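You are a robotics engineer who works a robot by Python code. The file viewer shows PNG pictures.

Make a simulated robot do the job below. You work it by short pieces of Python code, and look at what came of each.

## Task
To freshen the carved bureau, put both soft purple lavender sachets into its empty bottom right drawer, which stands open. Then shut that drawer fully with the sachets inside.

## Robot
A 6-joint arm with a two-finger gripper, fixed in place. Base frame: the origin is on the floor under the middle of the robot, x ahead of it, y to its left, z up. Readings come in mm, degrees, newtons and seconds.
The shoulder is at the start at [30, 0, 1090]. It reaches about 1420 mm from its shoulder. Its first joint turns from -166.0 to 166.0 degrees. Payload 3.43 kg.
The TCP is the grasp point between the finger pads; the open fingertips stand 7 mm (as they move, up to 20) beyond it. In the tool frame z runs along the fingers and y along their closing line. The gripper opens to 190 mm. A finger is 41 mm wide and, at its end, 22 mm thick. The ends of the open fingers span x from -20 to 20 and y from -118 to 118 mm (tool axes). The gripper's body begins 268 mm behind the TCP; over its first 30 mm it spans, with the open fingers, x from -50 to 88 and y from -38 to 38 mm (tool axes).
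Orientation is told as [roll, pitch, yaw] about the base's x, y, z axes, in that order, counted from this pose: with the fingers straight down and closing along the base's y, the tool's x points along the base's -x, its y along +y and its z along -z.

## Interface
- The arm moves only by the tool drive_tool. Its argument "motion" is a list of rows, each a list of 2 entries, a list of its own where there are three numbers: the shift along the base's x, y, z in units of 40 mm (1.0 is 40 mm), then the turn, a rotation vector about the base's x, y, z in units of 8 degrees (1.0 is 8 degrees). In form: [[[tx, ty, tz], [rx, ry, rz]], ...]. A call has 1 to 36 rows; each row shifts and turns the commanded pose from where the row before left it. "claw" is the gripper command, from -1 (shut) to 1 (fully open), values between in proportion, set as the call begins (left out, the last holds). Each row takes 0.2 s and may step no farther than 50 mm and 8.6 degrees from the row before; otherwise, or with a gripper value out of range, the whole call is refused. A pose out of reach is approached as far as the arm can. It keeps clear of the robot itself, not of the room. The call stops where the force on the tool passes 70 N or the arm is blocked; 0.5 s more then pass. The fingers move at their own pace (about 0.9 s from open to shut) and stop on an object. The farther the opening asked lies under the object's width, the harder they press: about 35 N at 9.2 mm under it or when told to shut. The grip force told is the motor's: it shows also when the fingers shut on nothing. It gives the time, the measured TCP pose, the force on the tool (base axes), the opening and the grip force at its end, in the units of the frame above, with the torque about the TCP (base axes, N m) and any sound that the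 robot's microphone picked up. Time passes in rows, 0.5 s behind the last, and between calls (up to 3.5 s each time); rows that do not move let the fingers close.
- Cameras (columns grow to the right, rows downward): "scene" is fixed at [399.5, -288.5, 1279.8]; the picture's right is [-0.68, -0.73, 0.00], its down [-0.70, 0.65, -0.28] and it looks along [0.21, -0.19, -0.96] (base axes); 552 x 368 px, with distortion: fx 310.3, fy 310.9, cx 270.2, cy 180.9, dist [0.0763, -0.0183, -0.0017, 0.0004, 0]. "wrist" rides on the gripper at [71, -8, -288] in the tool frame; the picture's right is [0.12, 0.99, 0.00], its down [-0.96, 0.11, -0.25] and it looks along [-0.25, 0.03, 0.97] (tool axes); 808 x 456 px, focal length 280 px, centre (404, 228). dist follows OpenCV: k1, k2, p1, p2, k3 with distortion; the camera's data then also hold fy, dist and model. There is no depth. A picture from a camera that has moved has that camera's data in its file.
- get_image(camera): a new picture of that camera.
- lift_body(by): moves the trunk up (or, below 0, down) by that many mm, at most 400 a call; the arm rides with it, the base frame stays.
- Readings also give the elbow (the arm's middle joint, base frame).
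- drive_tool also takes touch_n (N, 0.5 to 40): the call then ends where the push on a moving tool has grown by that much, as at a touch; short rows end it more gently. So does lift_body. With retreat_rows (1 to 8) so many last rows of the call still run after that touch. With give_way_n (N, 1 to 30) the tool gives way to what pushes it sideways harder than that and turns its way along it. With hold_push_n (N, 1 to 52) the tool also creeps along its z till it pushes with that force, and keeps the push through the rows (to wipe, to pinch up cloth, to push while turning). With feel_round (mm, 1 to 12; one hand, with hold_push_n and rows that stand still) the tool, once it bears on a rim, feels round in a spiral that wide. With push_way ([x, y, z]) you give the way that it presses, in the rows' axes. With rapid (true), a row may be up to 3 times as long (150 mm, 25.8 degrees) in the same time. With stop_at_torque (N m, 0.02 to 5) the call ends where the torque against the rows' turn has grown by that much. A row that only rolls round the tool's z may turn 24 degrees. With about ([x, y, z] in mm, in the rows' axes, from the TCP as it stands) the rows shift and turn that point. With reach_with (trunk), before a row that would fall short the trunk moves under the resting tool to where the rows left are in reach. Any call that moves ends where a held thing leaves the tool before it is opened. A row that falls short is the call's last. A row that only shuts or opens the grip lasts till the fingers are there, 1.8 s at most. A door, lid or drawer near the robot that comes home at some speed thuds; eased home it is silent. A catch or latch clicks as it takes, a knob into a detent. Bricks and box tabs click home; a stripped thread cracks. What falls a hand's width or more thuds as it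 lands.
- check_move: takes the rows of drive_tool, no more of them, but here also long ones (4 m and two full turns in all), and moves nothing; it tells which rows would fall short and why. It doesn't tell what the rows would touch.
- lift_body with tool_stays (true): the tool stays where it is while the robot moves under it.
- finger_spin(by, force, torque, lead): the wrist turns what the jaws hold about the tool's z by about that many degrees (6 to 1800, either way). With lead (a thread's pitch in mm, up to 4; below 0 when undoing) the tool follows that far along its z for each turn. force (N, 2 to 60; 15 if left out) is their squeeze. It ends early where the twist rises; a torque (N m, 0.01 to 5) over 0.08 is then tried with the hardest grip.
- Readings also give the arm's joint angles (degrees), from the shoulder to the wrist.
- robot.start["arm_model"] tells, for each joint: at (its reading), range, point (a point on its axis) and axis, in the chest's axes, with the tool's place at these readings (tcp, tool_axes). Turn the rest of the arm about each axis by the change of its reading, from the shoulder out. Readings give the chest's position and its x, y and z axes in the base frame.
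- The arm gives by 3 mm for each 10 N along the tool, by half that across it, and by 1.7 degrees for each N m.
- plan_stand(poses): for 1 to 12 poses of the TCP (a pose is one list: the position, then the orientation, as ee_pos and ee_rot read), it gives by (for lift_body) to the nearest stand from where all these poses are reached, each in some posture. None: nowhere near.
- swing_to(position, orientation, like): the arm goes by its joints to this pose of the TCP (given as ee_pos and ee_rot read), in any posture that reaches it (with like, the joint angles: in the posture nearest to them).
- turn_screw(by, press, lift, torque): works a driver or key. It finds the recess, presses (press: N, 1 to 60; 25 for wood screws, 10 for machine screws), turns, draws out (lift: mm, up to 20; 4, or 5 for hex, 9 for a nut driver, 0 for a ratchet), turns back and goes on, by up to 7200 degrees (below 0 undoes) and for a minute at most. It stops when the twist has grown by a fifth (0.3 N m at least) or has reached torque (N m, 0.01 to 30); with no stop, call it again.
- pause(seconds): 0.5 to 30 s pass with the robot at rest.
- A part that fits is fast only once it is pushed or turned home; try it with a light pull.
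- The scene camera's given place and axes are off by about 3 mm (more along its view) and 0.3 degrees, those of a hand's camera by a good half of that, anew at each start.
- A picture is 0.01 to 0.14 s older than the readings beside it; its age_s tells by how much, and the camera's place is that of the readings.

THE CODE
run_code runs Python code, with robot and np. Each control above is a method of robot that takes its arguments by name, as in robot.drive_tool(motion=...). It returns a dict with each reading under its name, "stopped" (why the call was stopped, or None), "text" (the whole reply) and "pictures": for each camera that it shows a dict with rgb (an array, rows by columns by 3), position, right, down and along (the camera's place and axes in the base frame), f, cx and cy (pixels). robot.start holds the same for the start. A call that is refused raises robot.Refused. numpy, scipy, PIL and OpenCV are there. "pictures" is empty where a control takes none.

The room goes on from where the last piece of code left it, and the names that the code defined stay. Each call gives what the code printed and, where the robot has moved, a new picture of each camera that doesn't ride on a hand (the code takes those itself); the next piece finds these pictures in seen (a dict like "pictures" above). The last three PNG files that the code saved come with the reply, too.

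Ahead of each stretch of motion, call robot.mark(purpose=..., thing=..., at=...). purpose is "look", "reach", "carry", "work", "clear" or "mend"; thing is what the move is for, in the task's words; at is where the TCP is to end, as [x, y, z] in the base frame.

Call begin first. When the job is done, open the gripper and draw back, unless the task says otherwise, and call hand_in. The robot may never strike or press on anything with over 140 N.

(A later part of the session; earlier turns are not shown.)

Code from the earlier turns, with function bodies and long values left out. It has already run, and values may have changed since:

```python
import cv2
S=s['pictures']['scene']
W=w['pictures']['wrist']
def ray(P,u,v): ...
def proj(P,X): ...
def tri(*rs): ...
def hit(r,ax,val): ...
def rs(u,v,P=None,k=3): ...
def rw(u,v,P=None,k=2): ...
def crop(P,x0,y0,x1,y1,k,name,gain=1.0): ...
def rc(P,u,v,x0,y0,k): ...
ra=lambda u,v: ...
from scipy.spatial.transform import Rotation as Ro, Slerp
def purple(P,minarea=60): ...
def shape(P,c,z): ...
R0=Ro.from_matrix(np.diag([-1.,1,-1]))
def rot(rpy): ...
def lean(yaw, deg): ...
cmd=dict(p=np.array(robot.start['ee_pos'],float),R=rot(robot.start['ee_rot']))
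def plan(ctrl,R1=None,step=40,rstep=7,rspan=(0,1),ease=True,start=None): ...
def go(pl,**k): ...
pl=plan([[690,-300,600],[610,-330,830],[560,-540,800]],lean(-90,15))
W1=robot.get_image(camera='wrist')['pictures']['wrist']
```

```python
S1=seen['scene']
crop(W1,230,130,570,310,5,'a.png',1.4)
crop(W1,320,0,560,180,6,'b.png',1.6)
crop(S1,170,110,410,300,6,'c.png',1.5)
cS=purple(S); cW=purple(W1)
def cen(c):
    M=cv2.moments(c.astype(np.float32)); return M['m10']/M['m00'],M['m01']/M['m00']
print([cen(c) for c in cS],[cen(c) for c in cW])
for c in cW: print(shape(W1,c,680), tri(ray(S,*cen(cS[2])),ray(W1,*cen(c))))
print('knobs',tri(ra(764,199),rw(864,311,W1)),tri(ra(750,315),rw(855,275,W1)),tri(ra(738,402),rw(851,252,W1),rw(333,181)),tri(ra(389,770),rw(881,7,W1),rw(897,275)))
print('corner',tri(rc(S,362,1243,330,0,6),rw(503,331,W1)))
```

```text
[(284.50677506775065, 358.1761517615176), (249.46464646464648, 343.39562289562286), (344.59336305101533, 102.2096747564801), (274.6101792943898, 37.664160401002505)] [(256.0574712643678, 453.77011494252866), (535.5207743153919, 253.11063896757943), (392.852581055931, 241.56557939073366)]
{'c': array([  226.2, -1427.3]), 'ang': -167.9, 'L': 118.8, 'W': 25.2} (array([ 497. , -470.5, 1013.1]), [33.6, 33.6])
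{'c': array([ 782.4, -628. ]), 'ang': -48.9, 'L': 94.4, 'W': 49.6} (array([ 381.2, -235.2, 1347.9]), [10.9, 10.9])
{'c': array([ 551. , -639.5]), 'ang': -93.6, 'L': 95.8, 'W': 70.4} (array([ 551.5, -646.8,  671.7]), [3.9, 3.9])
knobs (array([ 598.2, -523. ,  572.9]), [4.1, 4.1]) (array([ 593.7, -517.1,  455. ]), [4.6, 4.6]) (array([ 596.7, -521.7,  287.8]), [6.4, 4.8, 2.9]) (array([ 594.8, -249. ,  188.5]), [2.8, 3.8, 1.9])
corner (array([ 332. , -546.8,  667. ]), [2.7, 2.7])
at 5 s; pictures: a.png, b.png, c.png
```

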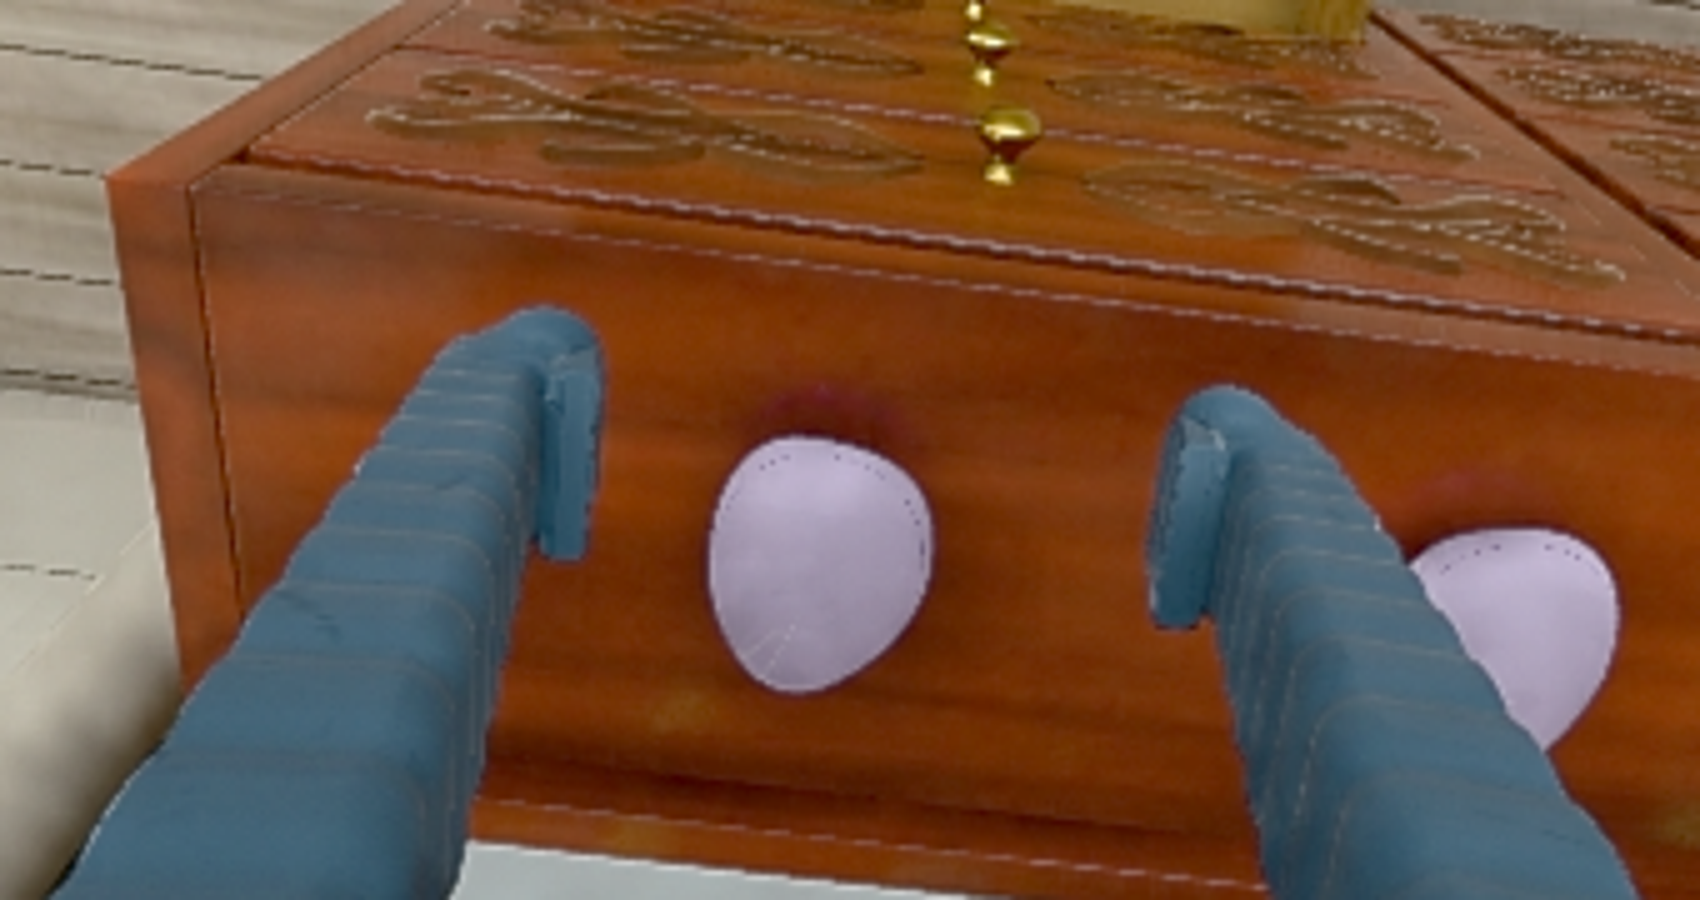

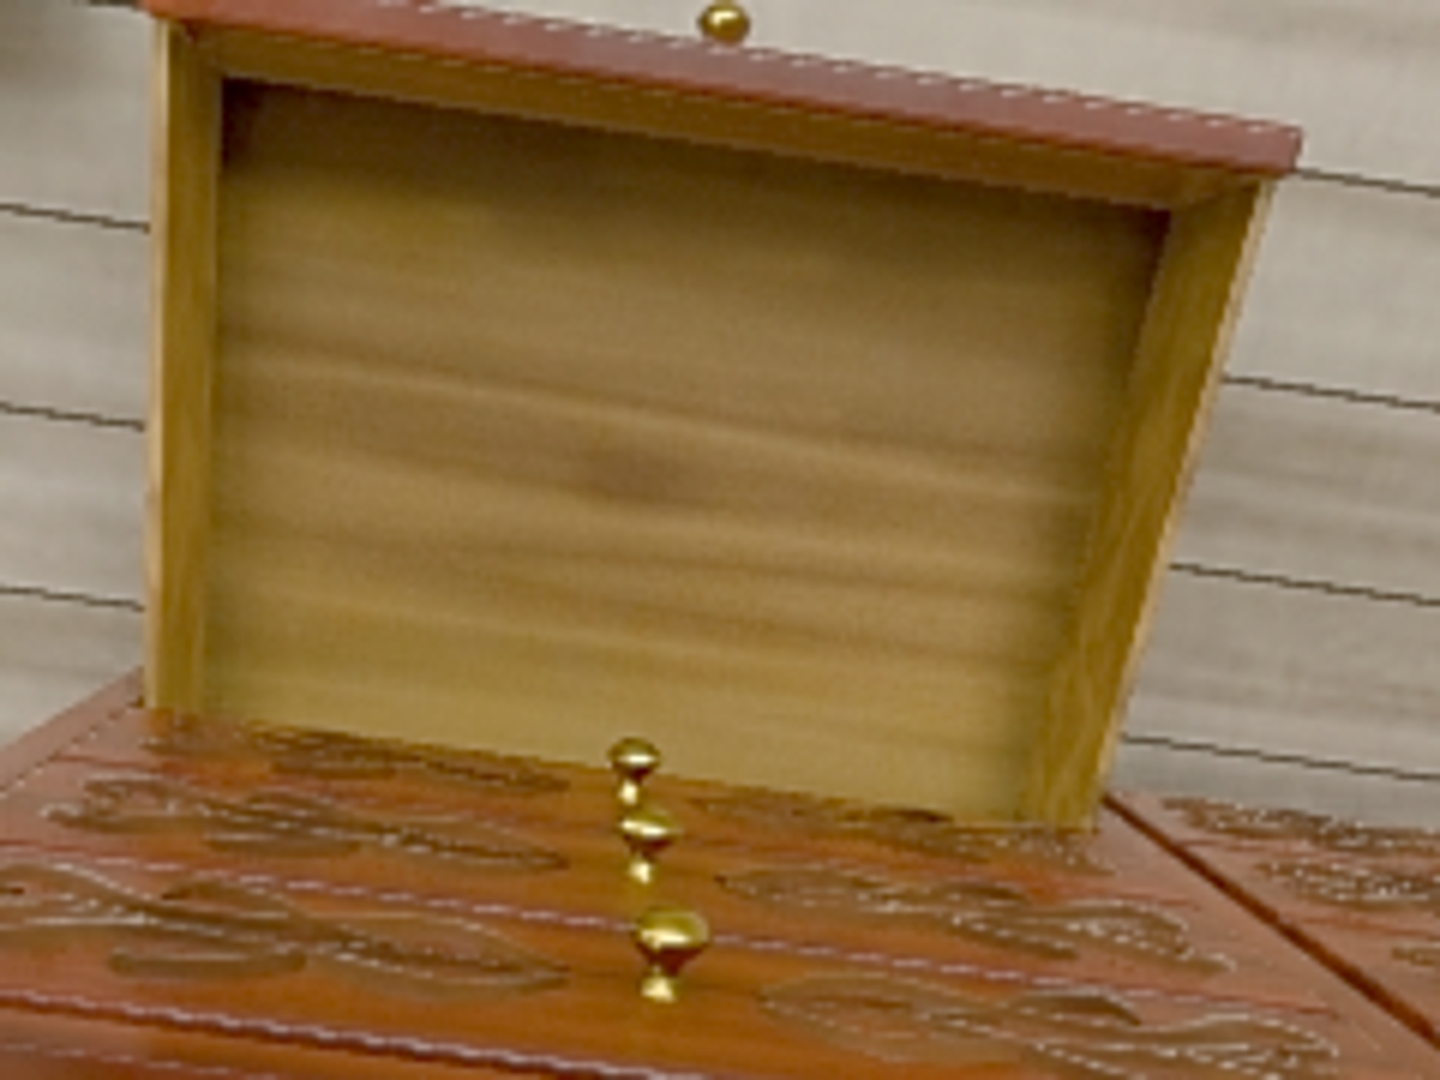

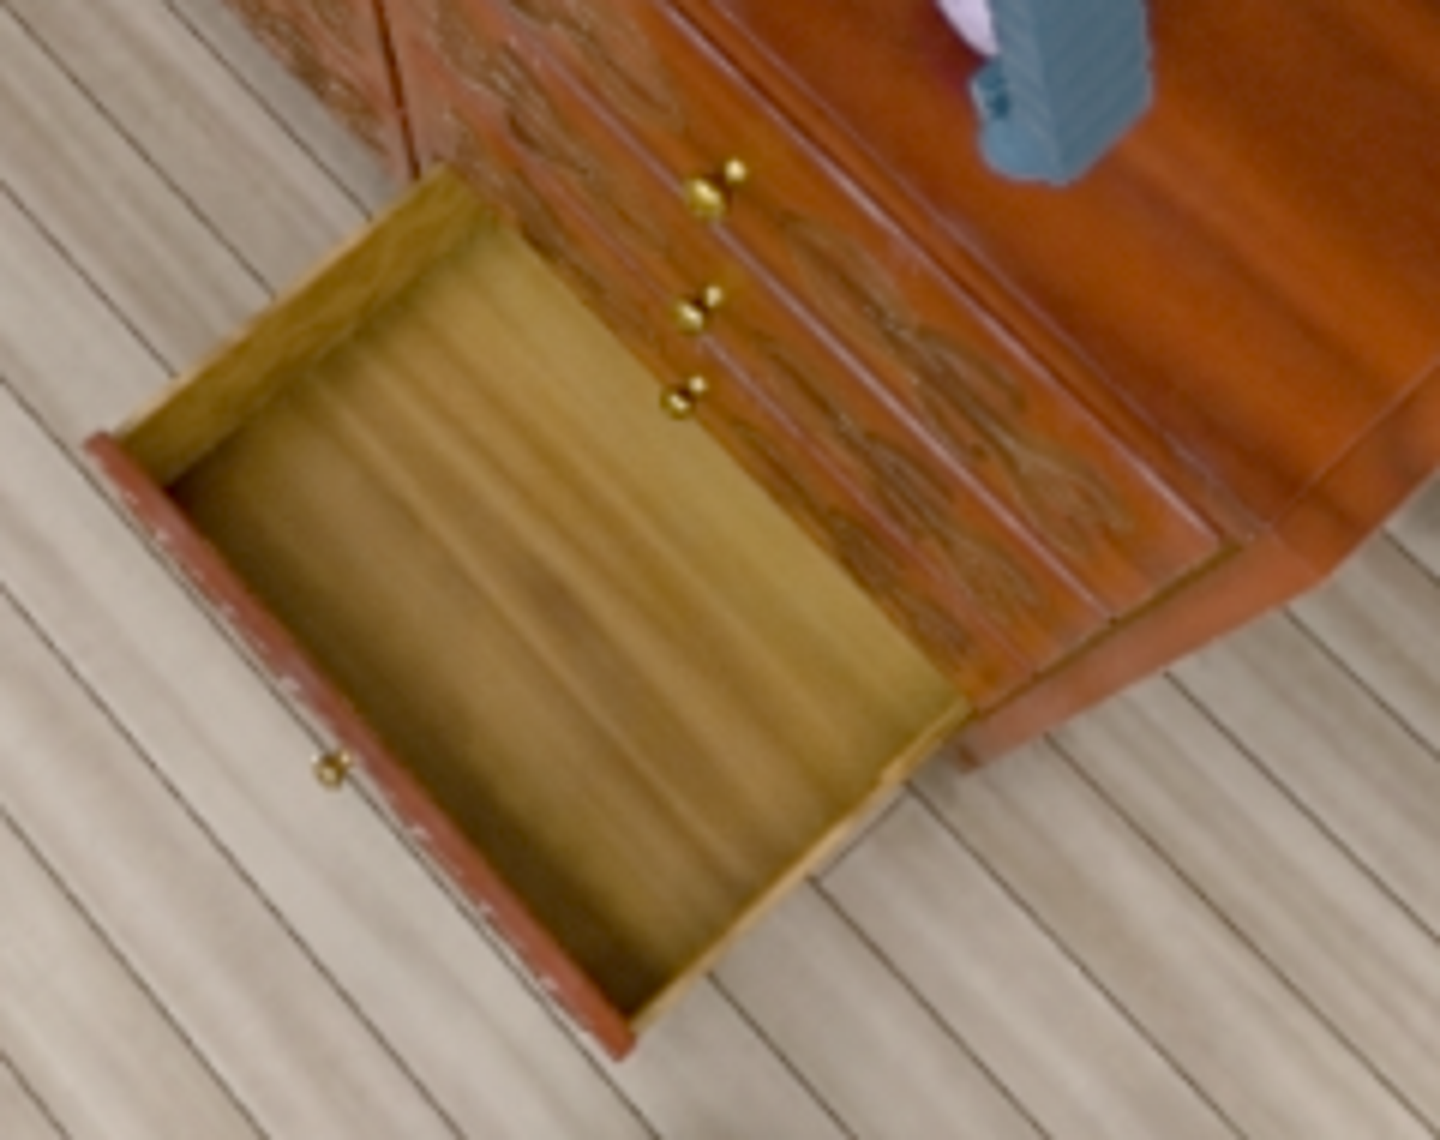

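```python
from scipy.optimize import least_squares
def px(u,v,x0,y0,k): return ((u+.5)/k-.5+x0,(v+.5)/k-.5+y0)
sC=lambda u,v:px(u,v,170,110,6); wB=lambda u,v:px(u,v,320,0,6); wA=lambda u,v:px(u,v,230,130,5); w0=lambda u,v:px(u,v,100,0,4)
obs={'k4':{'S':sC(704,199),'W1':wA(1010,128)},
'k3':{'S':sC(689,316),'W1':wB(648,829)},
'k2':{'S':sC(677,402),'W1':wB(634,757),'W':w0(267,362)},
'k1':{'S':sC(330,770),'W1':wB(724,20),'W':w0(1396,552)},
'ftL':{'S':sC(95,440),'W1':wB(1299,152),'W':w0(1247,1232)},
'flo':{'S':sC(168,489),'W1':wB(1170,212),'W':w0(1220,1066)},
'bk':{'S':sC(447,162),'W1':wB(1098,826),'W':w0(445,1128)},
'cor':{'S':sC(1322,583),'W1':wA(106,178)},
'cor2':{'S':sC(1273,527),'W1':wA(191,187)},
'd4':{'S':sC(1216,541),'W1':wA(250,152)},
'knot':{'S':sC(565,615),'W1':wB(632,472),'W':w0(940,480)},
'sa':{'S':cen(cS[2]),'W1':cen(cW[2])}}
sig={'flo':2.5,'knot':2.,'bk':1.2}
cams={'S':S,'W':W,'W1':W1}
def adj(P,d):
    Q=dict(P); M=np.stack([P['right'],P['down'],P['along']],1)
    M2=M@Ro.from_rotvec(d[3:6],degrees=True).as_matrix()
    Q.update(position=P['position']+M@d[:3],right=M2[:,0],down=M2[:,1],along=M2[:,2]); return Q
names=list(obs)
X0=np.array([tri(*[ray(cams[c],*uv) for c,uv in obs[n].items()])[0] for n in names])
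def mk(x): return {'S':adj(S,x[:6]),'W':adj(W,x[6:12]+x[12:18]),'W1':adj(W1,x[6:12]+x[18:24])}
def res(x):
    C=mk(x); X=x[24:].reshape(-1,3); r=[x[:6]/[3,3,5,.3,.3,.3],x[6:12]/[1.8,1.8,2.5,.18,.18,.18],x[12:24]/([.7]*3+[.15]*3+[.7]*3+[.15]*3)]
    for n,Xi in zip(names,X):
        for c,uv in obs[n].items(): r.append((proj(C[c],Xi)[0]-uv)/sig.get(n,.5))
    K=X[:4]; r+= [np.diff(K[:,0])/.7,np.diff(K[:3,1])/.7,np.diff(K[:,2],2)/3]
    return np.concatenate(r)
o=least_squares(res,np.r_[np.zeros(24),X0.ravel()])
cov=np.linalg.inv(o.jac.T@o.jac); sd=np.sqrt(np.diag(cov))
print(o.cost,o.x[:24].round(2).reshape(4,6))
for n,X,s_ in zip(names,o.x[24:].reshape(-1,3),sd[24:].reshape(-1,3)): print(n,X.round(1),s_.round(1))
C=mk(o.x); dS=o.x[:6]; dW=o.x[6:12]
```

```text
9.596018046677667 [[-0.47  1.02 -1.67 -0.2  -0.1  -0.11]
 [-1.1   1.44  1.17 -0.22 -0.11  0.04]
 [ 0.    0.2  -0.01 -0.06 -0.01 -0.  ]
 [-0.17  0.02  0.11 -0.1  -0.07  0.03]]
k4 [ 597.4 -525.4  567. ] [1.5 2.  5.1]
k3 [ 597.1 -525.3  424. ] [1.5 1.9 4.1]
k2 [ 596.9 -525.1  281.3] [1.5 1.9 3.6]
k1 [ 596.7 -244.3  139.6] [1.5 1.8 5.2]
ftL [ 833.2 -269.8  204.3] [3.9 1.8 7.5]
flo [ 821.7 -281.    82.8] [20.5  5.2 54.7]
bk [ 822.1 -541.   214.3] [4.  4.1 7.1]
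cor [ 330.3 -547.4  667.5] [2.5 2.6 5.7]
cor2 [ 353.7 -548.7  665.6] [2.3 2.6 5.7]
d4 [ 361.6 -543.1  641.5] [2.3 2.6 6. ]
knot [ 585.6 -421.4   77.2] [ 3.2  4.9 21.2]
sa [ 548.9 -641.7  680.9] [1.6 5.  7.9]
at 5 s; pictures: none, as the robot has not moved
```

```python
robot.mark(purpose='reach',thing='first lavender sachet',at=[549,-637,692])
pl=plan([[552,-608,795],[549,-624,740]],lean(-91,13),step=30)
r=go(pl)
W2=robot.get_image(camera='wrist')['pictures']['wrist']
crop(W2,180,80,620,320,4,'a.png',1.4)
for c in purple(W2): print(cen(c),shape(adj(W2,dW),c,682), tri(ray(C['S'],*cen(cS[2])),ray(C['W1'],*cen(cW[2])),ray(adj(W2,dW),*cen(c))))
```

```text
time: 6.2
ee_pos: [550.0, -623.9, 741.2]
ee_rot: [0.0, -12.9, -90.8]
force: [0.8, 0.5, -0.2]
ft_torque: [-0.06, -0.02, 0.0]
width: 119.4
finger_force: 0.1
joint angles: [45.6, 45.8, 0.0, 95.6, -18.0, 30.7, 60.1]
elbow: [338.3, -312.2, 1457.4]
joints allow a turn about the tool's z of: [110.0, -230.0]
trunk travel left (down, up): [-67.0, 373.0]
chest position: [0.8, 0.2, 1088.9]
chest axes: [[1.0, -0.0001, -0.0006], [0.0001, 1.0, -0.0003], [0.0006, 0.0003, 1.0]]
(578.7963094814287, 230.97816542067164) {'c': array([ 776.9, -639.8]), 'ang': -61.7, 'L': 99.0, 'W': 70.7} (array([ 524.3, -473.5,  980.4]), [48.7, 32.8, 36.4])
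(404.4174796747967, 213.20429732868755) {'c': array([ 550.1, -640.5]), 'ang': -94.4, 'L': 94.7, 'W': 70.7} (array([ 548.9, -638.1,  685.2]), [1.7, 0.4, 2.0])
at 6 s; pictures: scene, a.png
```

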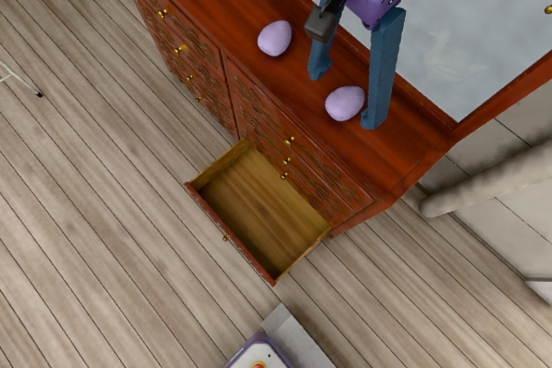

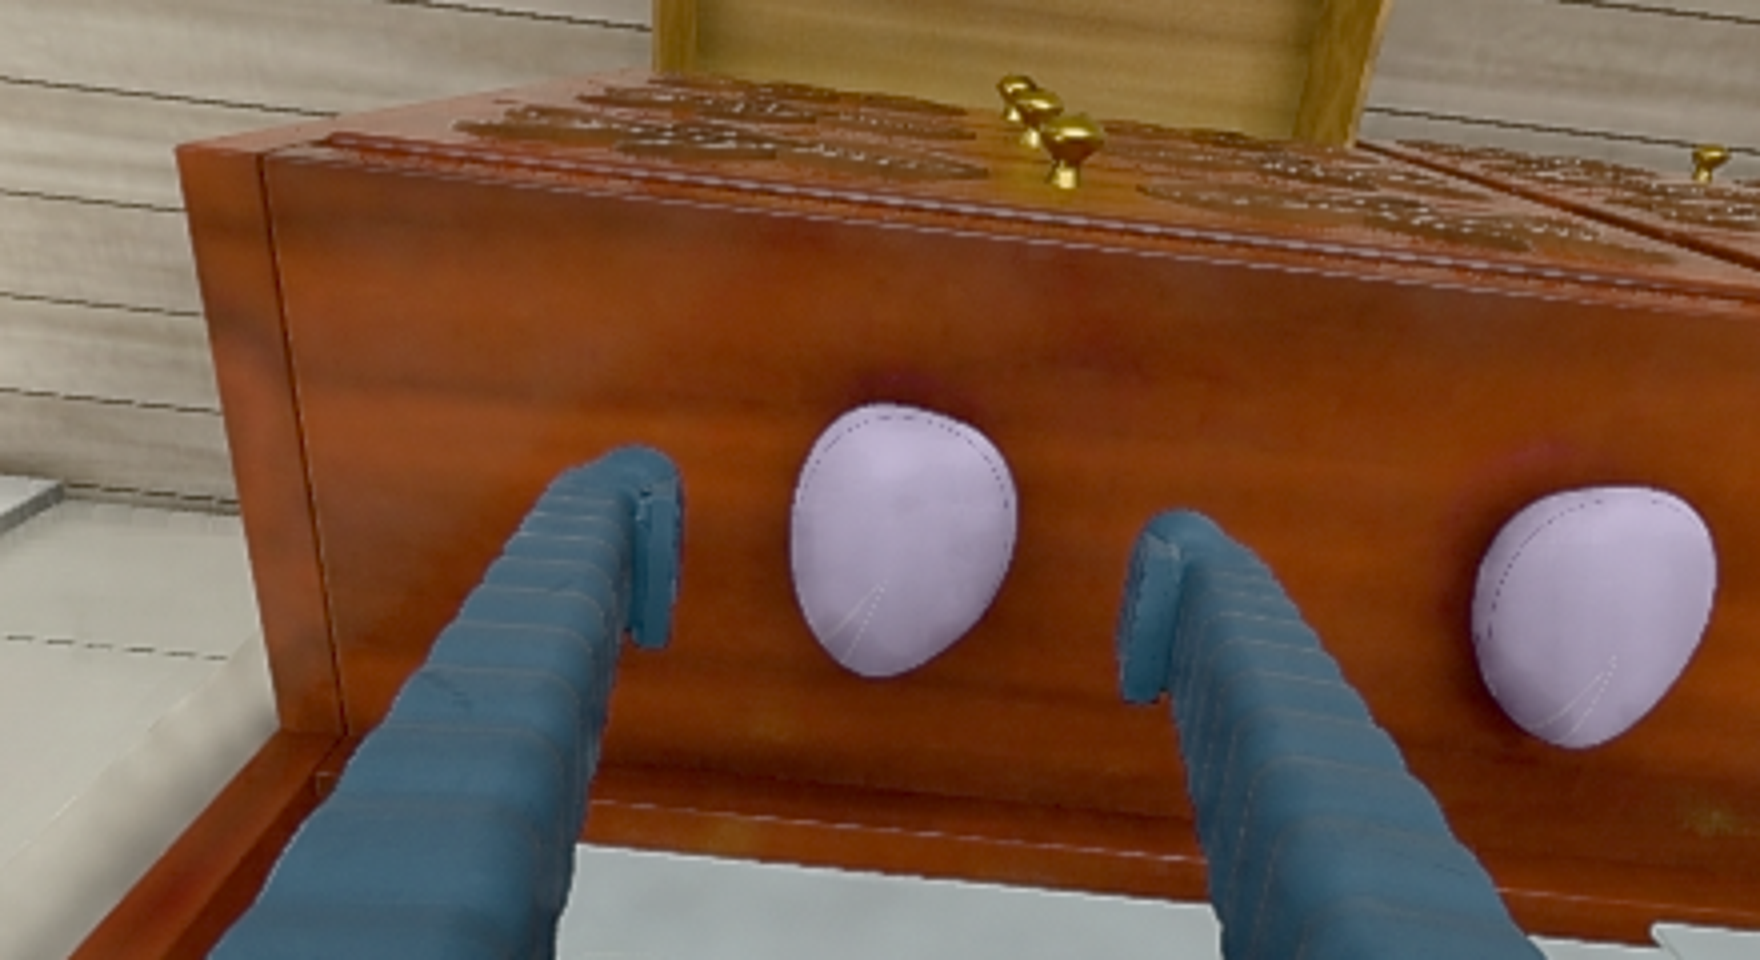

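```python
A2=adj(W2,dW); w2=lambda u,v:px(u,v,180,80,4)
for n,uv in (('cor',w2(177,149)),('cor2',w2(262,156)),('k4',w2(1072,133))):
    print(n,tri(ray(C['S'],*obs[n]['S']),ray(C['W1'],*obs[n]['W1']),ray(A2,*uv)),tri(ray(C['W1'],*obs[n]['W1']),ray(A2,*uv)))
print('back corner',tri(ray(C['S'],*px(706,806,330,0,6)),ray(A2,*w2(345,735))))
c2=purple(W2)[0]
print('sachet 2',tri(ray(C['S'],*cen(cS[3])),ray(A2,*cen(c2))), shape(C['S'],cS[3],685),shape(C['S'],cS[2],685))
pl=plan([[549.5,-634,692]],lean(-92,12),step=10)
r=go(pl,touch_n=5)
W3=robot.get_image(camera='wrist')['pictures']['wrist']
crop(W3,250,110,570,310,5,'a.png',1.4)
```

```text
cor (array([ 330.2, -547.4,  666.6]), [0.3, 0.8, 0.6]) (array([ 331.7, -546.9,  669.1]), [0.6, 0.6])
cor2 (array([ 354.5, -547.7,  667. ]), [1.8, 0.2, 1.5]) (array([ 356.8, -546. ,  670.4]), [0.5, 0.5])
k4 (array([ 597.7, -524.5,  568.3]), [1.0, 0.9, 1.1]) (array([ 597.1, -522.9,  578. ]), [0.0, 0.0])
back corner (array([ 354.4, -749.3,  668.1]), [0.7, 0.7])
sachet 2 (array([ 744.2, -616.8,  725.8]), [0.6, 0.6]) {'c': array([ 769.3, -641. ]), 'ang': -67.8, 'L': 96.7, 'W': 71.1} {'c': array([ 548.5, -640.2]), 'ang': -91.3, 'L': 94.2, 'W': 70.0}
time: 8.6
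ee_pos: [550.1, -633.5, 691.9]
ee_rot: [0.5, -12.0, -91.9]
force: [0.2, -0.7, -0.3]
ft_torque: [-0.01, 0.04, 0.0]
width: 119.4
finger_force: 0.0
joint angles: [46.5, 50.0, 0.0, 94.2, -17.6, 28.0, 60.3]
elbow: [350.8, -339.0, 1424.5]
joints allow a turn about the tool's z of: [110.0, -230.0]
trunk travel left (down, up): [-67.0, 373.0]
chest position: [1.2, -0.3, 1088.9]
chest axes: [[1.0, 0.0, -0.001], [0.0, 1.0, 0.0001], [0.001, -0.0001, 1.0]]
at 9 s; pictures: scene, a.png
```

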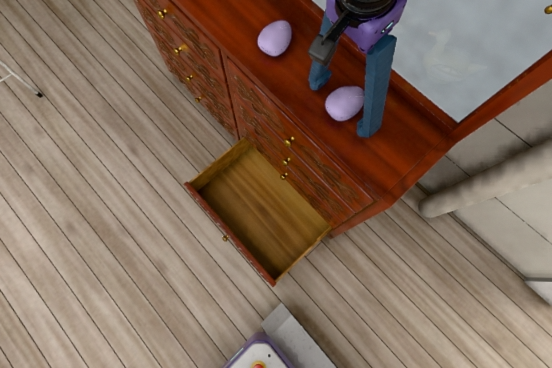

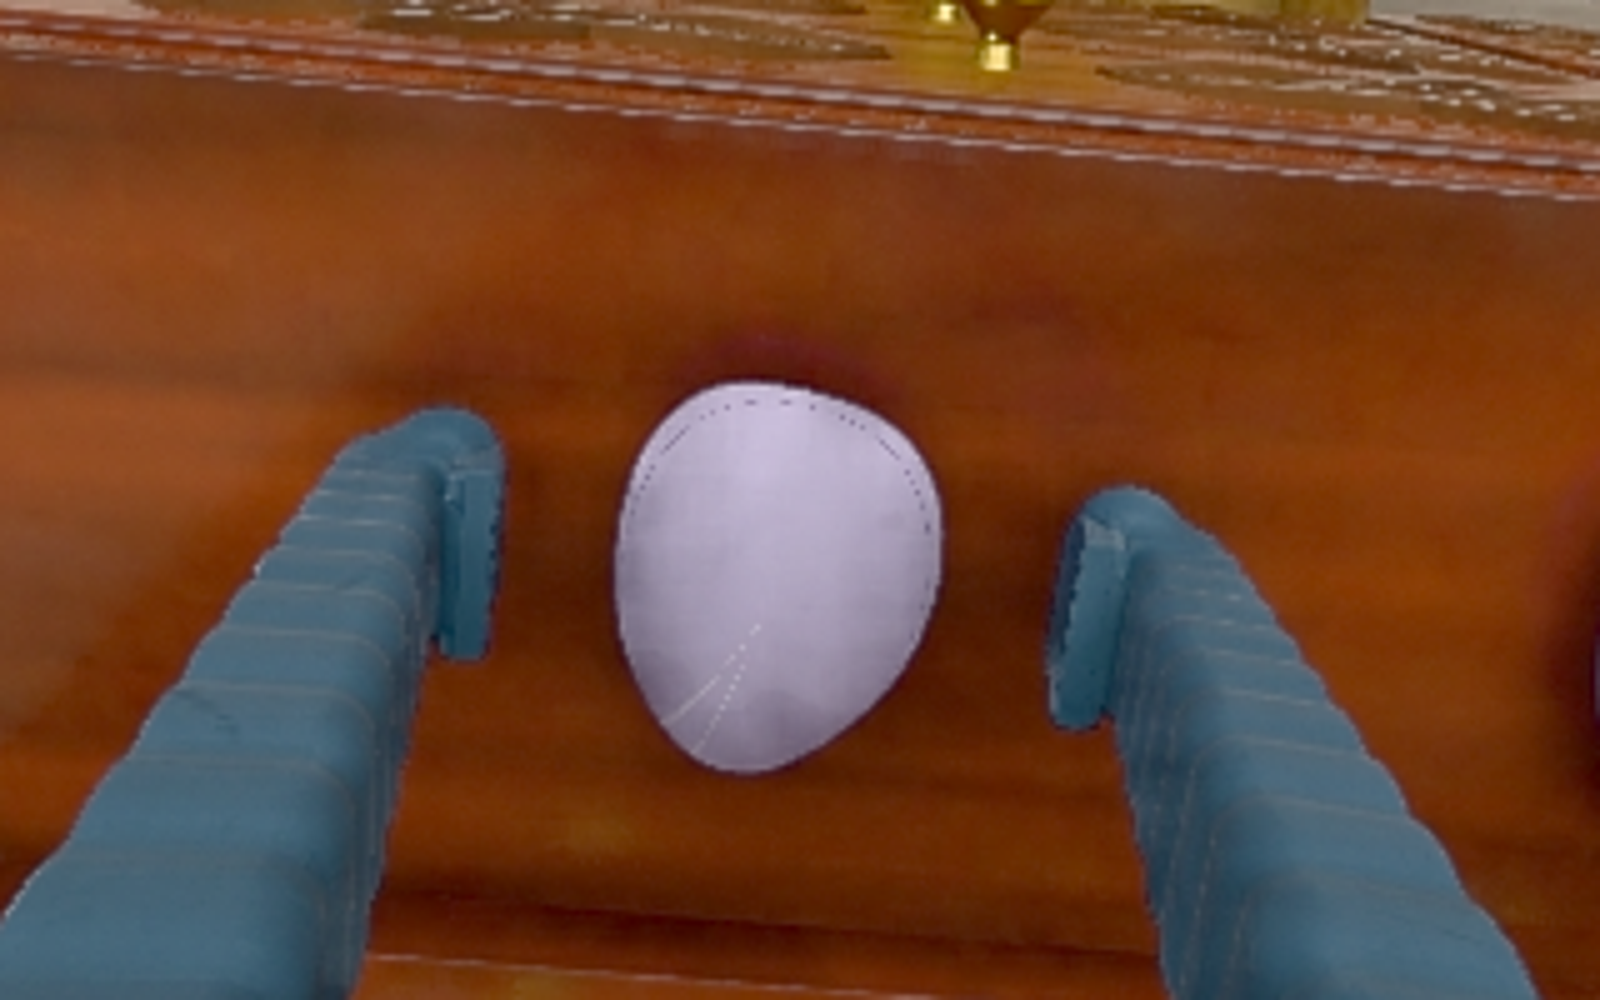

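```python
cl=lambda mm: mm/190*2-1
Z=[[0,0,0],[0,0,0]]
pl=plan([[549.5,-633,690]],step=1); pl['rows']+= [Z]*2
r=go(pl,claw=cl(54))
W3=robot.get_image(camera='wrist')['pictures']['wrist']
crop(W3,250,110,570,310,5,'a.png',1.4)
```

```text
time: 10.2
ee_pos: [550.5, -632.8, 692.5]
ee_rot: [0.1, -12.1, -91.6]
force: [-0.1, -1.7, 6.2]
mean force: [-0.72, -3.73, 4.96]
ft_torque: [0.07, 0.15, 0.23]
width: 54.9
finger_force: 4.0
joint angles: [46.3, 50.0, 0.0, 94.1, -18.2, 28.3, 60.7]
elbow: [350.1, -337.2, 1421.0]
joints allow a turn about the tool's z of: [110.0, -230.0]
trunk travel left (down, up): [-67.0, 373.0]
chest position: [0.4, 0.4, 1088.0]
chest axes: [[1.0, 0.0, -0.0005], [0.0, 1.0, -0.0001], [0.0005, 0.0001, 1.0]]
at 10 s; pictures: scene, a.png
```

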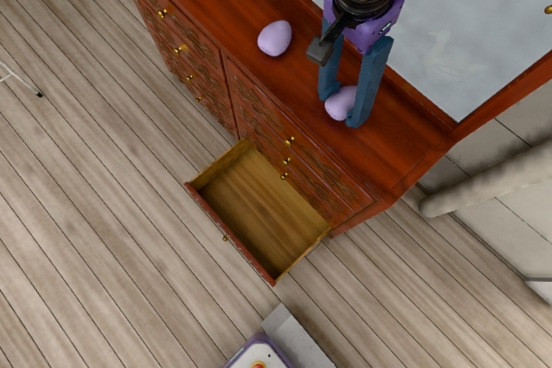

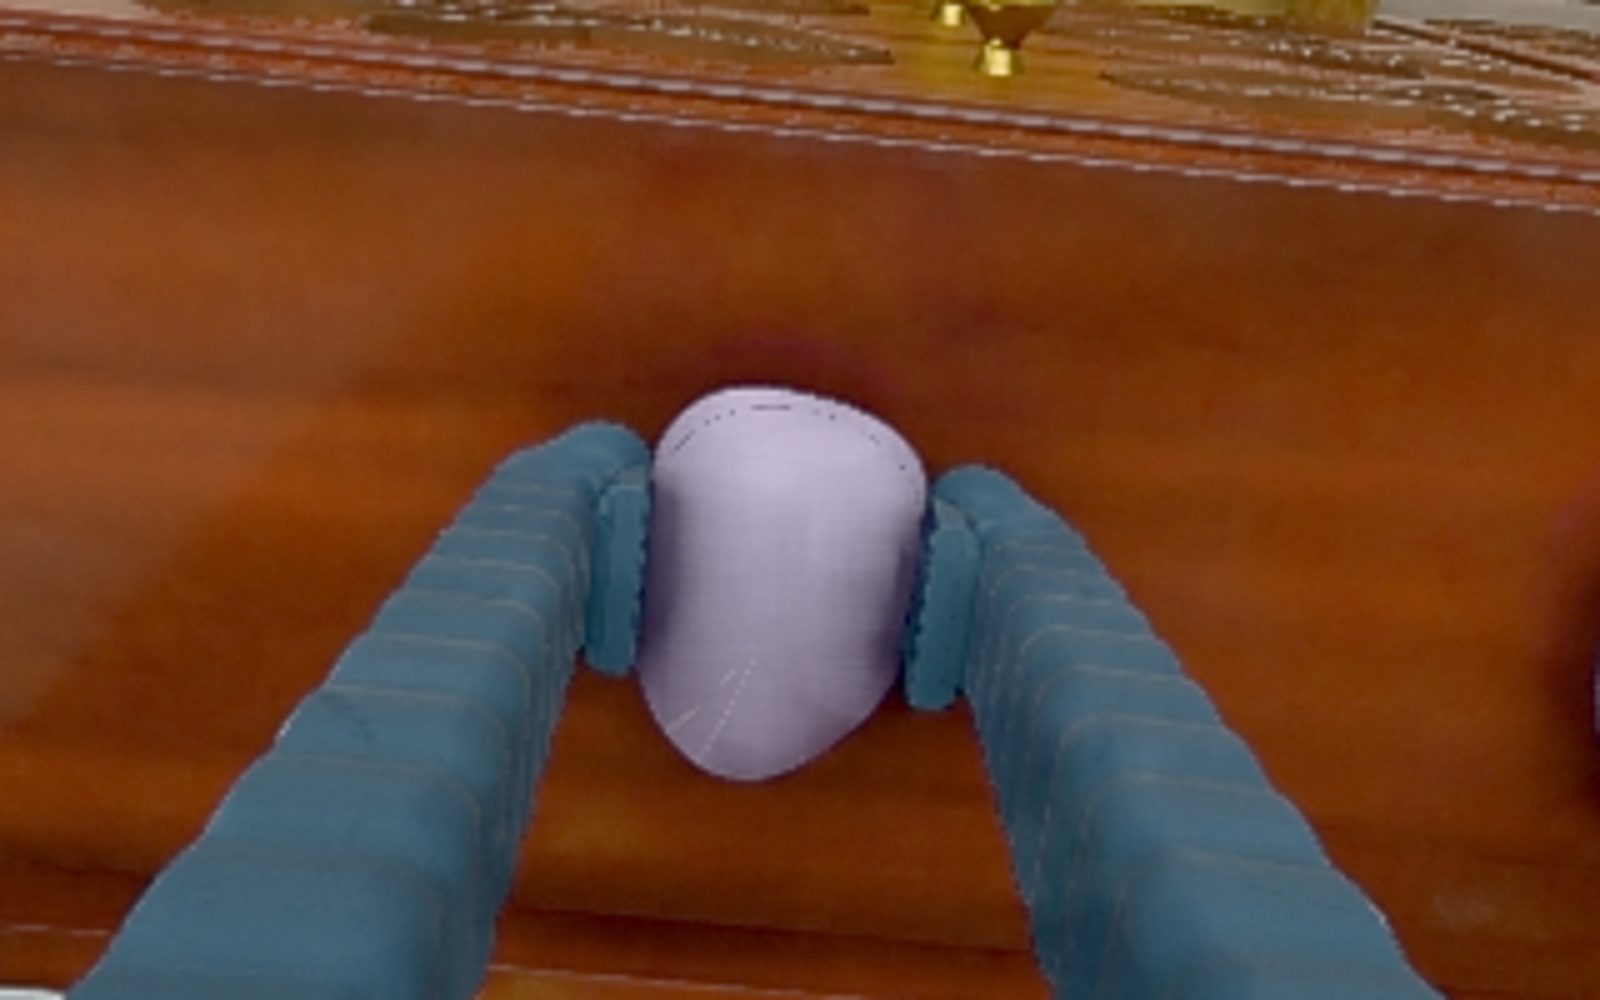

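```python
pl=plan([[549,-625,830],[540,-420,860],[520,-380,720],[520,-400,500],[520,-410,165]],lean(-90,8),step=36,rspan=(.15,1))
print(len(pl['rows']),pl['Q'].round())
chk=robot.check_move(motion=pl['rows']+[[[0,0,-1.8],[0,0,0]]])['text'];print(chk)
if 'every row' in chk:
    robot.mark(purpose='carry',thing='first lavender sachet',at=[520,-410,108])
    pl['rows']=[Z]+pl['rows']
    r=go(pl,claw=cl(45))
    W4=robot.get_image(camera='wrist')['pictures']['wrist']
    crop(W4,0,0,808,456,2,'a.png',1.5)
```

```text
26 [[ 550. -633.  690.]
 [ 549. -631.  704.]
 [ 549. -624.  729.]
 [ 548. -605.  758.]
 [ 546. -578.  779.]
 [ 544. -546.  790.]
 [ 540. -512.  788.]
 [ 537. -481.  773.]
 [ 534. -456.  749.]
 [ 531. -438.  720.]
 [ 529. -426.  687.]
 [ 527. -417.  654.]
 [ 525. -411.  620.]
 [ 524. -407.  586.]
 [ 523. -404.  551.]
 [ 522. -402.  516.]
 [ 522. -402.  482.]
 [ 521. -402.  447.]
 [ 521. -402.  413.]
 [ 520. -403.  378.]
 [ 520. -404.  343.]
 [ 520. -405.  309.]
 [ 520. -406.  274.]
 [ 520. -408.  239.]
 [ 520. -409.  205.]
 [ 520. -410.  179.]
 [ 520. -410.  165.]]
would fall short: row 21, 22, 23 (row 21: joint 6 at its end (1 is at the shoulder); short by 33.0 mm and 1.0 degrees; another posture of the arm reaches the last pose; with reach_with the robot looks for a place from which the rows are in reach)
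at 10 s; pictures: scene
```

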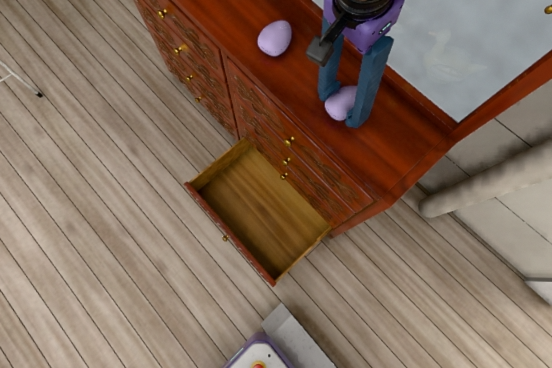

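```python
AM=robot.start['arm_model']; q0=np.array(AM['at']); CH=np.array([1.,0,1086.5])
def fk(q):
    R=np.eye(3); t=np.zeros(3); pts=[]
    for i in range(7):
        p=np.array(AM['point'][i]); pts.append(R@p+t+CH)
        if i==2: continue
        Ri=Ro.from_rotvec(np.array(AM['axis'][i])*(q[i]-q0[i]),degrees=True).as_matrix()
        t=t+R@(p-Ri@p); R=R@Ri
    return R@np.array(AM['tcp'])+t+CH, Ro.from_matrix(R), pts
idx=[0,1,3,4,5,6]
def ik(p,R,q):
    def f(x):
        qq=np.zeros(7); qq[idx]=x; P,Rq,_=fk(qq)
        return np.r_[P-p,(Rq*R.inv()).as_rotvec(degrees=True)*5]
    o=least_squares(f,np.array(q)[idx]); qq=np.zeros(7); qq[idx]=o.x; return qq,o.cost
def joints(pl,q,start=None,every=2):
    st=start or cmd; p=st['p'].copy(); R=st['R']
    for i,(t,w) in enumerate(pl['rows']):
        p=p+np.array(t)*40; R=Ro.from_rotvec(np.array(w)*8,degrees=True)*R
        q,c=ik(p,R,q)
        if i%every==0 or i==len(pl['rows'])-1:
            pts=fk(q)[2]; print(i,p.round(),q[idx].round(),'wr',pts[5].round(),'el',pts[3].round(),round(c,2))
    return q
np.set_printoptions(suppress=True,linewidth=200)
qn=np.array(r['joint angles']); print(fk(qn)[0])
def ori(yaw,ly,lx): # fingers lean to -y by ly, and to -x by lx
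    return Ro.from_euler('y',lx,degrees=True)*lean(yaw,ly)
for x,ly,lx in [(520,0,0),(600,0,0),(600,0,8),(600,3,8),(620,5,10),(720,0,0),(720,3,5)]:
    q,c=ik(np.array([x,-410,105.]),ori(-90,ly,lx),[35,95,0,80,0,10,50]); print(x,ly,lx,q[idx].round(),round(c,2),fk(q)[2][5].round(),fk(q)[2][3].round())
```

```text
[ 550.1809576  -633.10565756  693.0567483 ]
520 0 0 [ 40. 100.  74.  -1.   5.  51.] 0.0 [ 520. -409.  520.] [ 454. -355.  944.]
600 0 0 [ 36. 102.  63.  -0.  15.  55.] 0.0 [ 600. -409.  520.] [ 475. -320.  924.]
600 0 8 [ 33. 106.  51.  -9.  30.  65.] 0.0 [ 658. -409.  516.] [ 480. -294.  893.]
600 3 8 [ 32. 105.  54. -15.  27.  72.] 0.0 [ 658. -388.  515.] [ 489. -284.  900.]
620 5 10 [ 29. 107.  47. -17.  33.  75.] 0.0 [ 692. -373.  512.] [ 494. -262.  880.]
720 0 0 [ 31. 111.  34.  -0.  35.  59.] 0.0 [ 720. -409.  520.] [ 475. -264.  845.]
720 3 5 [ 28. 117.  19.  -7.  48.  67.] 0.0 [ 756. -388.  518.] [ 462. -231.  793.]
at 10 s; pictures: none, as the robot has not moved
```

```python
pl=plan([[549,-625,820],[560,-420,840],[580,-380,720],[575,-395,500],[555,-405,160]],ori(-90,2,7),step=36,rspan=(.1,.7))
joints(pl,qn)
chk=robot.check_move(motion=pl['rows']+[[[0,0,-1.8],[0,0,0]]])['text'];print(chk)
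if 'every row' in chk:
    robot.mark(purpose='carry',thing='first lavender sachet',at=[555,-405,108])
    pl['rows']=[Z]+pl['rows']
    r=go(pl,claw=cl(45))
    W4=robot.get_image(camera='wrist')['pictures']['wrist']
    crop(W4,0,0,808,456,2,'a.png',1.5)
```

```text
0 [ 550. -631.  704.] [ 46.  49.  94. -17.  29.  60.] wr [ 550. -544. 1110.] el [ 347. -333. 1428.] 0.0
2 [ 551. -600.  757.] [ 45.  44.  97. -17.  31.  61.] wr [ 551. -513. 1163.] el [ 334. -299. 1469.] 0.0
4 [ 556. -535.  781.] [ 41.  40. 102. -16.  33.  64.] wr [ 563. -457. 1189.] el [ 333. -260. 1497.] 0.0
6 [ 563. -470.  756.] [ 36.  40. 106. -17.  31.  69.] wr [ 577. -403. 1165.] el [ 352. -238. 1496.] 0.0
8 [ 568. -430.  697.] [ 34.  44. 108. -18.  27.  73.] wr [ 589. -373. 1108.] el [ 387. -239. 1465.] 0.0
10 [ 570. -411.  628.] [ 33.  50. 107. -19.  24.  76.] wr [ 598. -364. 1040.] el [ 423. -252. 1419.] 0.0
12 [ 570. -402.  558.] [ 32.  57. 104. -19.  21.  76.] wr [ 606. -365.  970.] el [ 453. -269. 1362.] 0.0
14 [ 569. -398.  486.] [ 33.  64. 101. -19.  20.  76.] wr [ 612. -372.  898.] el [ 477. -286. 1300.] 0.0
16 [ 567. -398.  415.] [ 33.  71.  95. -17.  19.  73.] wr [ 617. -382.  827.] el [ 493. -302. 1233.] 0.0
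18 [ 565. -399.  344.] [ 33.  78.  90. -19.  18.  75.] wr [ 615. -384.  755.] el [ 503. -311. 1166.] 0.0
20 [ 561. -401.  272.] [ 34.  85.  84. -20.  17.  76.] wr [ 612. -386.  684.] el [ 506. -316. 1097.] 0.0
22 [ 557. -404.  201.] [ 34.  92.  77. -20.  17.  75.] wr [ 608. -389.  613.] el [ 501. -317. 1026.] 0.0
24 [ 555. -405.  160.] [ 34.  96.  72. -19.  18.  74.] wr [ 606. -390.  572.] el [ 495. -315.  983.] 0.0
every row is in reach
time: 16.1
ee_pos: [554.2, -403.4, 161.0]
ee_rot: [-7.1, -1.9, -89.4]
force: [-0.4, 0.3, -0.1]
ft_torque: [-0.02, -0.02, 0.0]
width: 46.3
finger_force: 6.0
joint angles: [34.0, 95.8, 0.0, 72.3, -18.6, 17.6, 73.6]
elbow: [493.3, -316.5, 986.6]
joints allow a turn about the tool's z of: [100.0, -250.0]
trunk travel left (down, up): [-67.0, 373.0]
chest position: [0.8, 0.3, 1088.0]
chest axes: [[1.0, 0.0001, -0.0009], [-0.0001, 1.0, 0.0], [0.0009, 0.0, 1.0]]
at 16 s; pictures: scene, a.png
```

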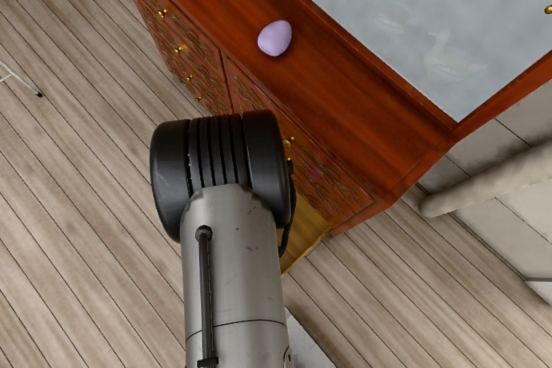

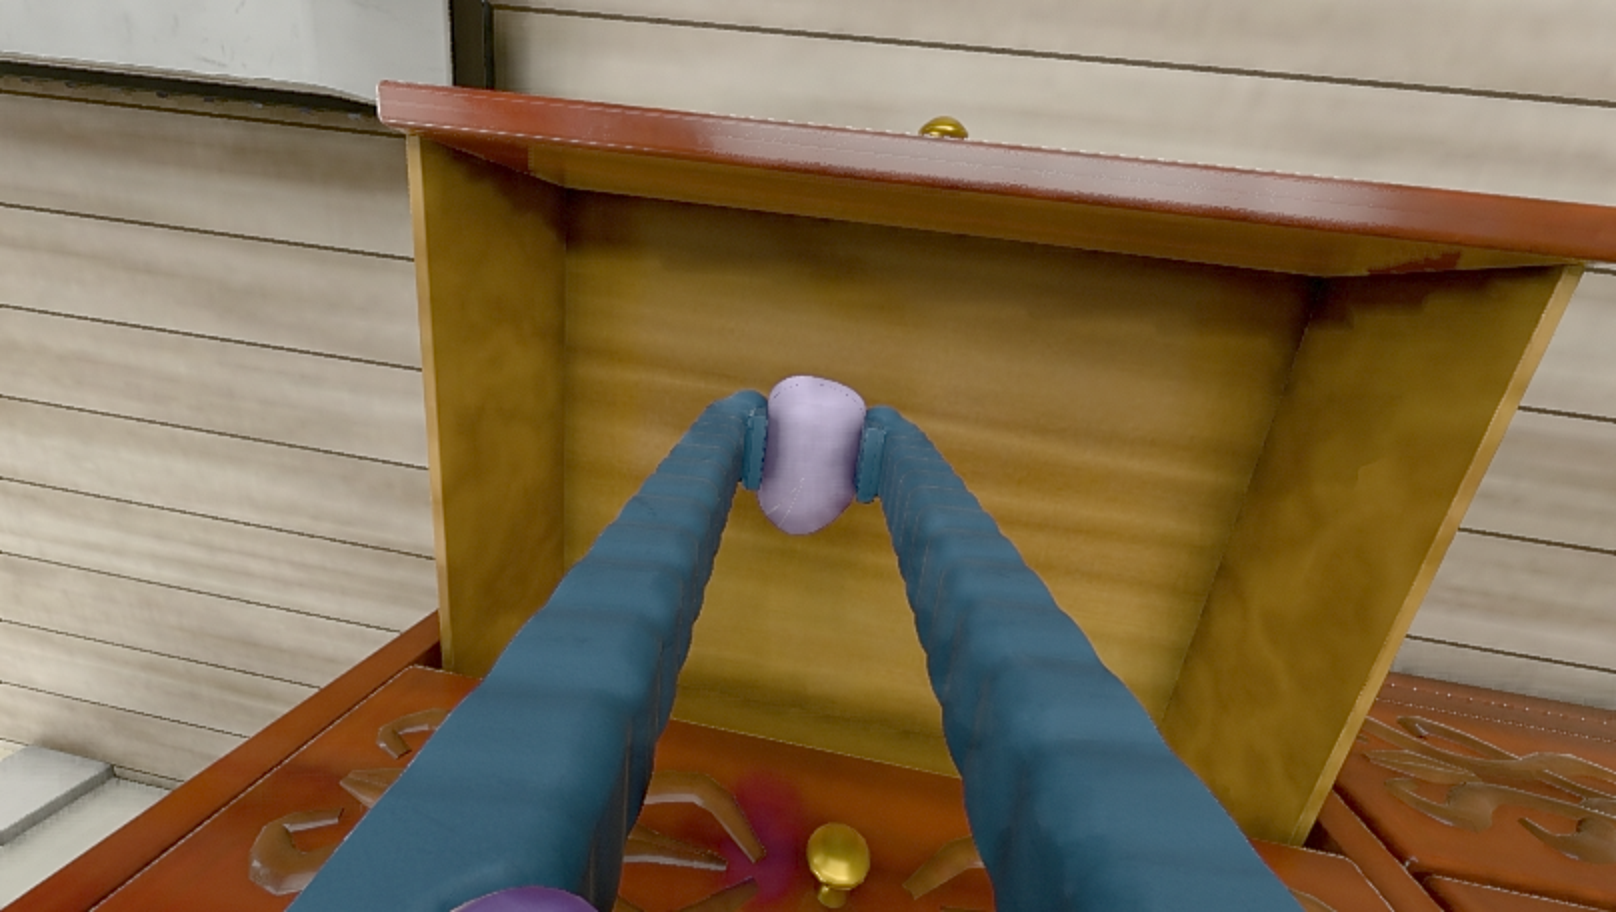

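```python
A4=adj(W4,dW)
print('floor near',tri(ray(C['W1'],*wB(221,77)),rw(567,187,A4)))
print('floor far',tri(ray(C['W1'],*wB(1170,212)),rw(1324,277,A4)),tri(ray(C['W'],*w0(1220,1066)),rw(1324,277,A4)))
print('side top far back',tri(ray(C['W1'],*wB(1098,826)),ray(C['W'],*w0(445,1128))))
print('side top near front',tri(ray(C['W1'],*wB(162,20)),rw(413,136,A4)))
print('side top far front',tri(ray(C['W1'],*wB(1268,178)),rw(1572,266,A4)))
print('k2',tri(ray(C['W'],*obs['k2']['W']),rw(838,853,A4)))
print('k1',tri(ray(C['W'],*obs['k1']['W']),rw(944,134,A4)))
for z in (60,70,80,90): print(z,hit(rw(567,187,A4),2,z),hit(rw(1324,277,A4),2,z))
```

```text
floor near (array([ 367.5, -279.9,   73.4]), [0.6, 0.6])
floor far (array([ 821.4, -281.1,   84.1]), [0.3, 0.3]) (array([ 820.8, -280.8,   85. ]), [0.1, 0.1])
side top far back (array([ 824. , -540.3,  214.7]), [3.3, 3.3])
side top near front (array([ 365.5, -279.9,  195.8]), [0.7, 0.7])
side top far front (array([ 826.3, -279.9,  198. ]), [0.8, 0.8])
k2 (array([ 596.9, -522.5,  284.9]), [0.5, 0.5])
k1 (array([ 597.1, -245.3,  145.2]), [0.1, 0.1])
60 [ 359.8 -277.7   60. ] [ 837.4 -278.    60. ]
70 [ 365.5 -278.9   70. ] [ 830.8 -279.1   70. ]
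80 [ 371.3 -280.1   80. ] [ 824.2 -280.3   80. ]
90 [ 377.  -281.3   90. ] [ 817.6 -281.5   90. ]
at 16 s; pictures: none, as the robot has not moved
```

```python
pl=plan([[550,-406,105]],step=10)
r=go(pl,touch_n=3)
W5=robot.get_image(camera='wrist')['pictures']['wrist']
crop(W5,0,0,808,456,2,'a.png',1.5)
```

```text
time: 18.9
ee_pos: [551.1, -405.6, 106.6]
ee_rot: [-7.1, -1.9, -89.4]
force: [-0.2, 0.2, -0.6]
ft_torque: [0.01, -0.02, -0.01]
width: 46.3
finger_force: 5.4
joint angles: [34.4, 102.0, 0.0, 64.6, -17.5, 18.9, 72.0]
elbow: [481.9, -308.9, 925.8]
joints allow a turn about the tool's z of: [100.0, -240.0]
trunk travel left (down, up): [-67.0, 373.0]
chest position: [0.8, 0.3, 1088.0]
chest axes: [[1.0, 0.0, -0.0009], [0.0, 1.0, 0.0001], [0.0009, -0.0001, 1.0]]
at 19 s; pictures: scene, a.png
```

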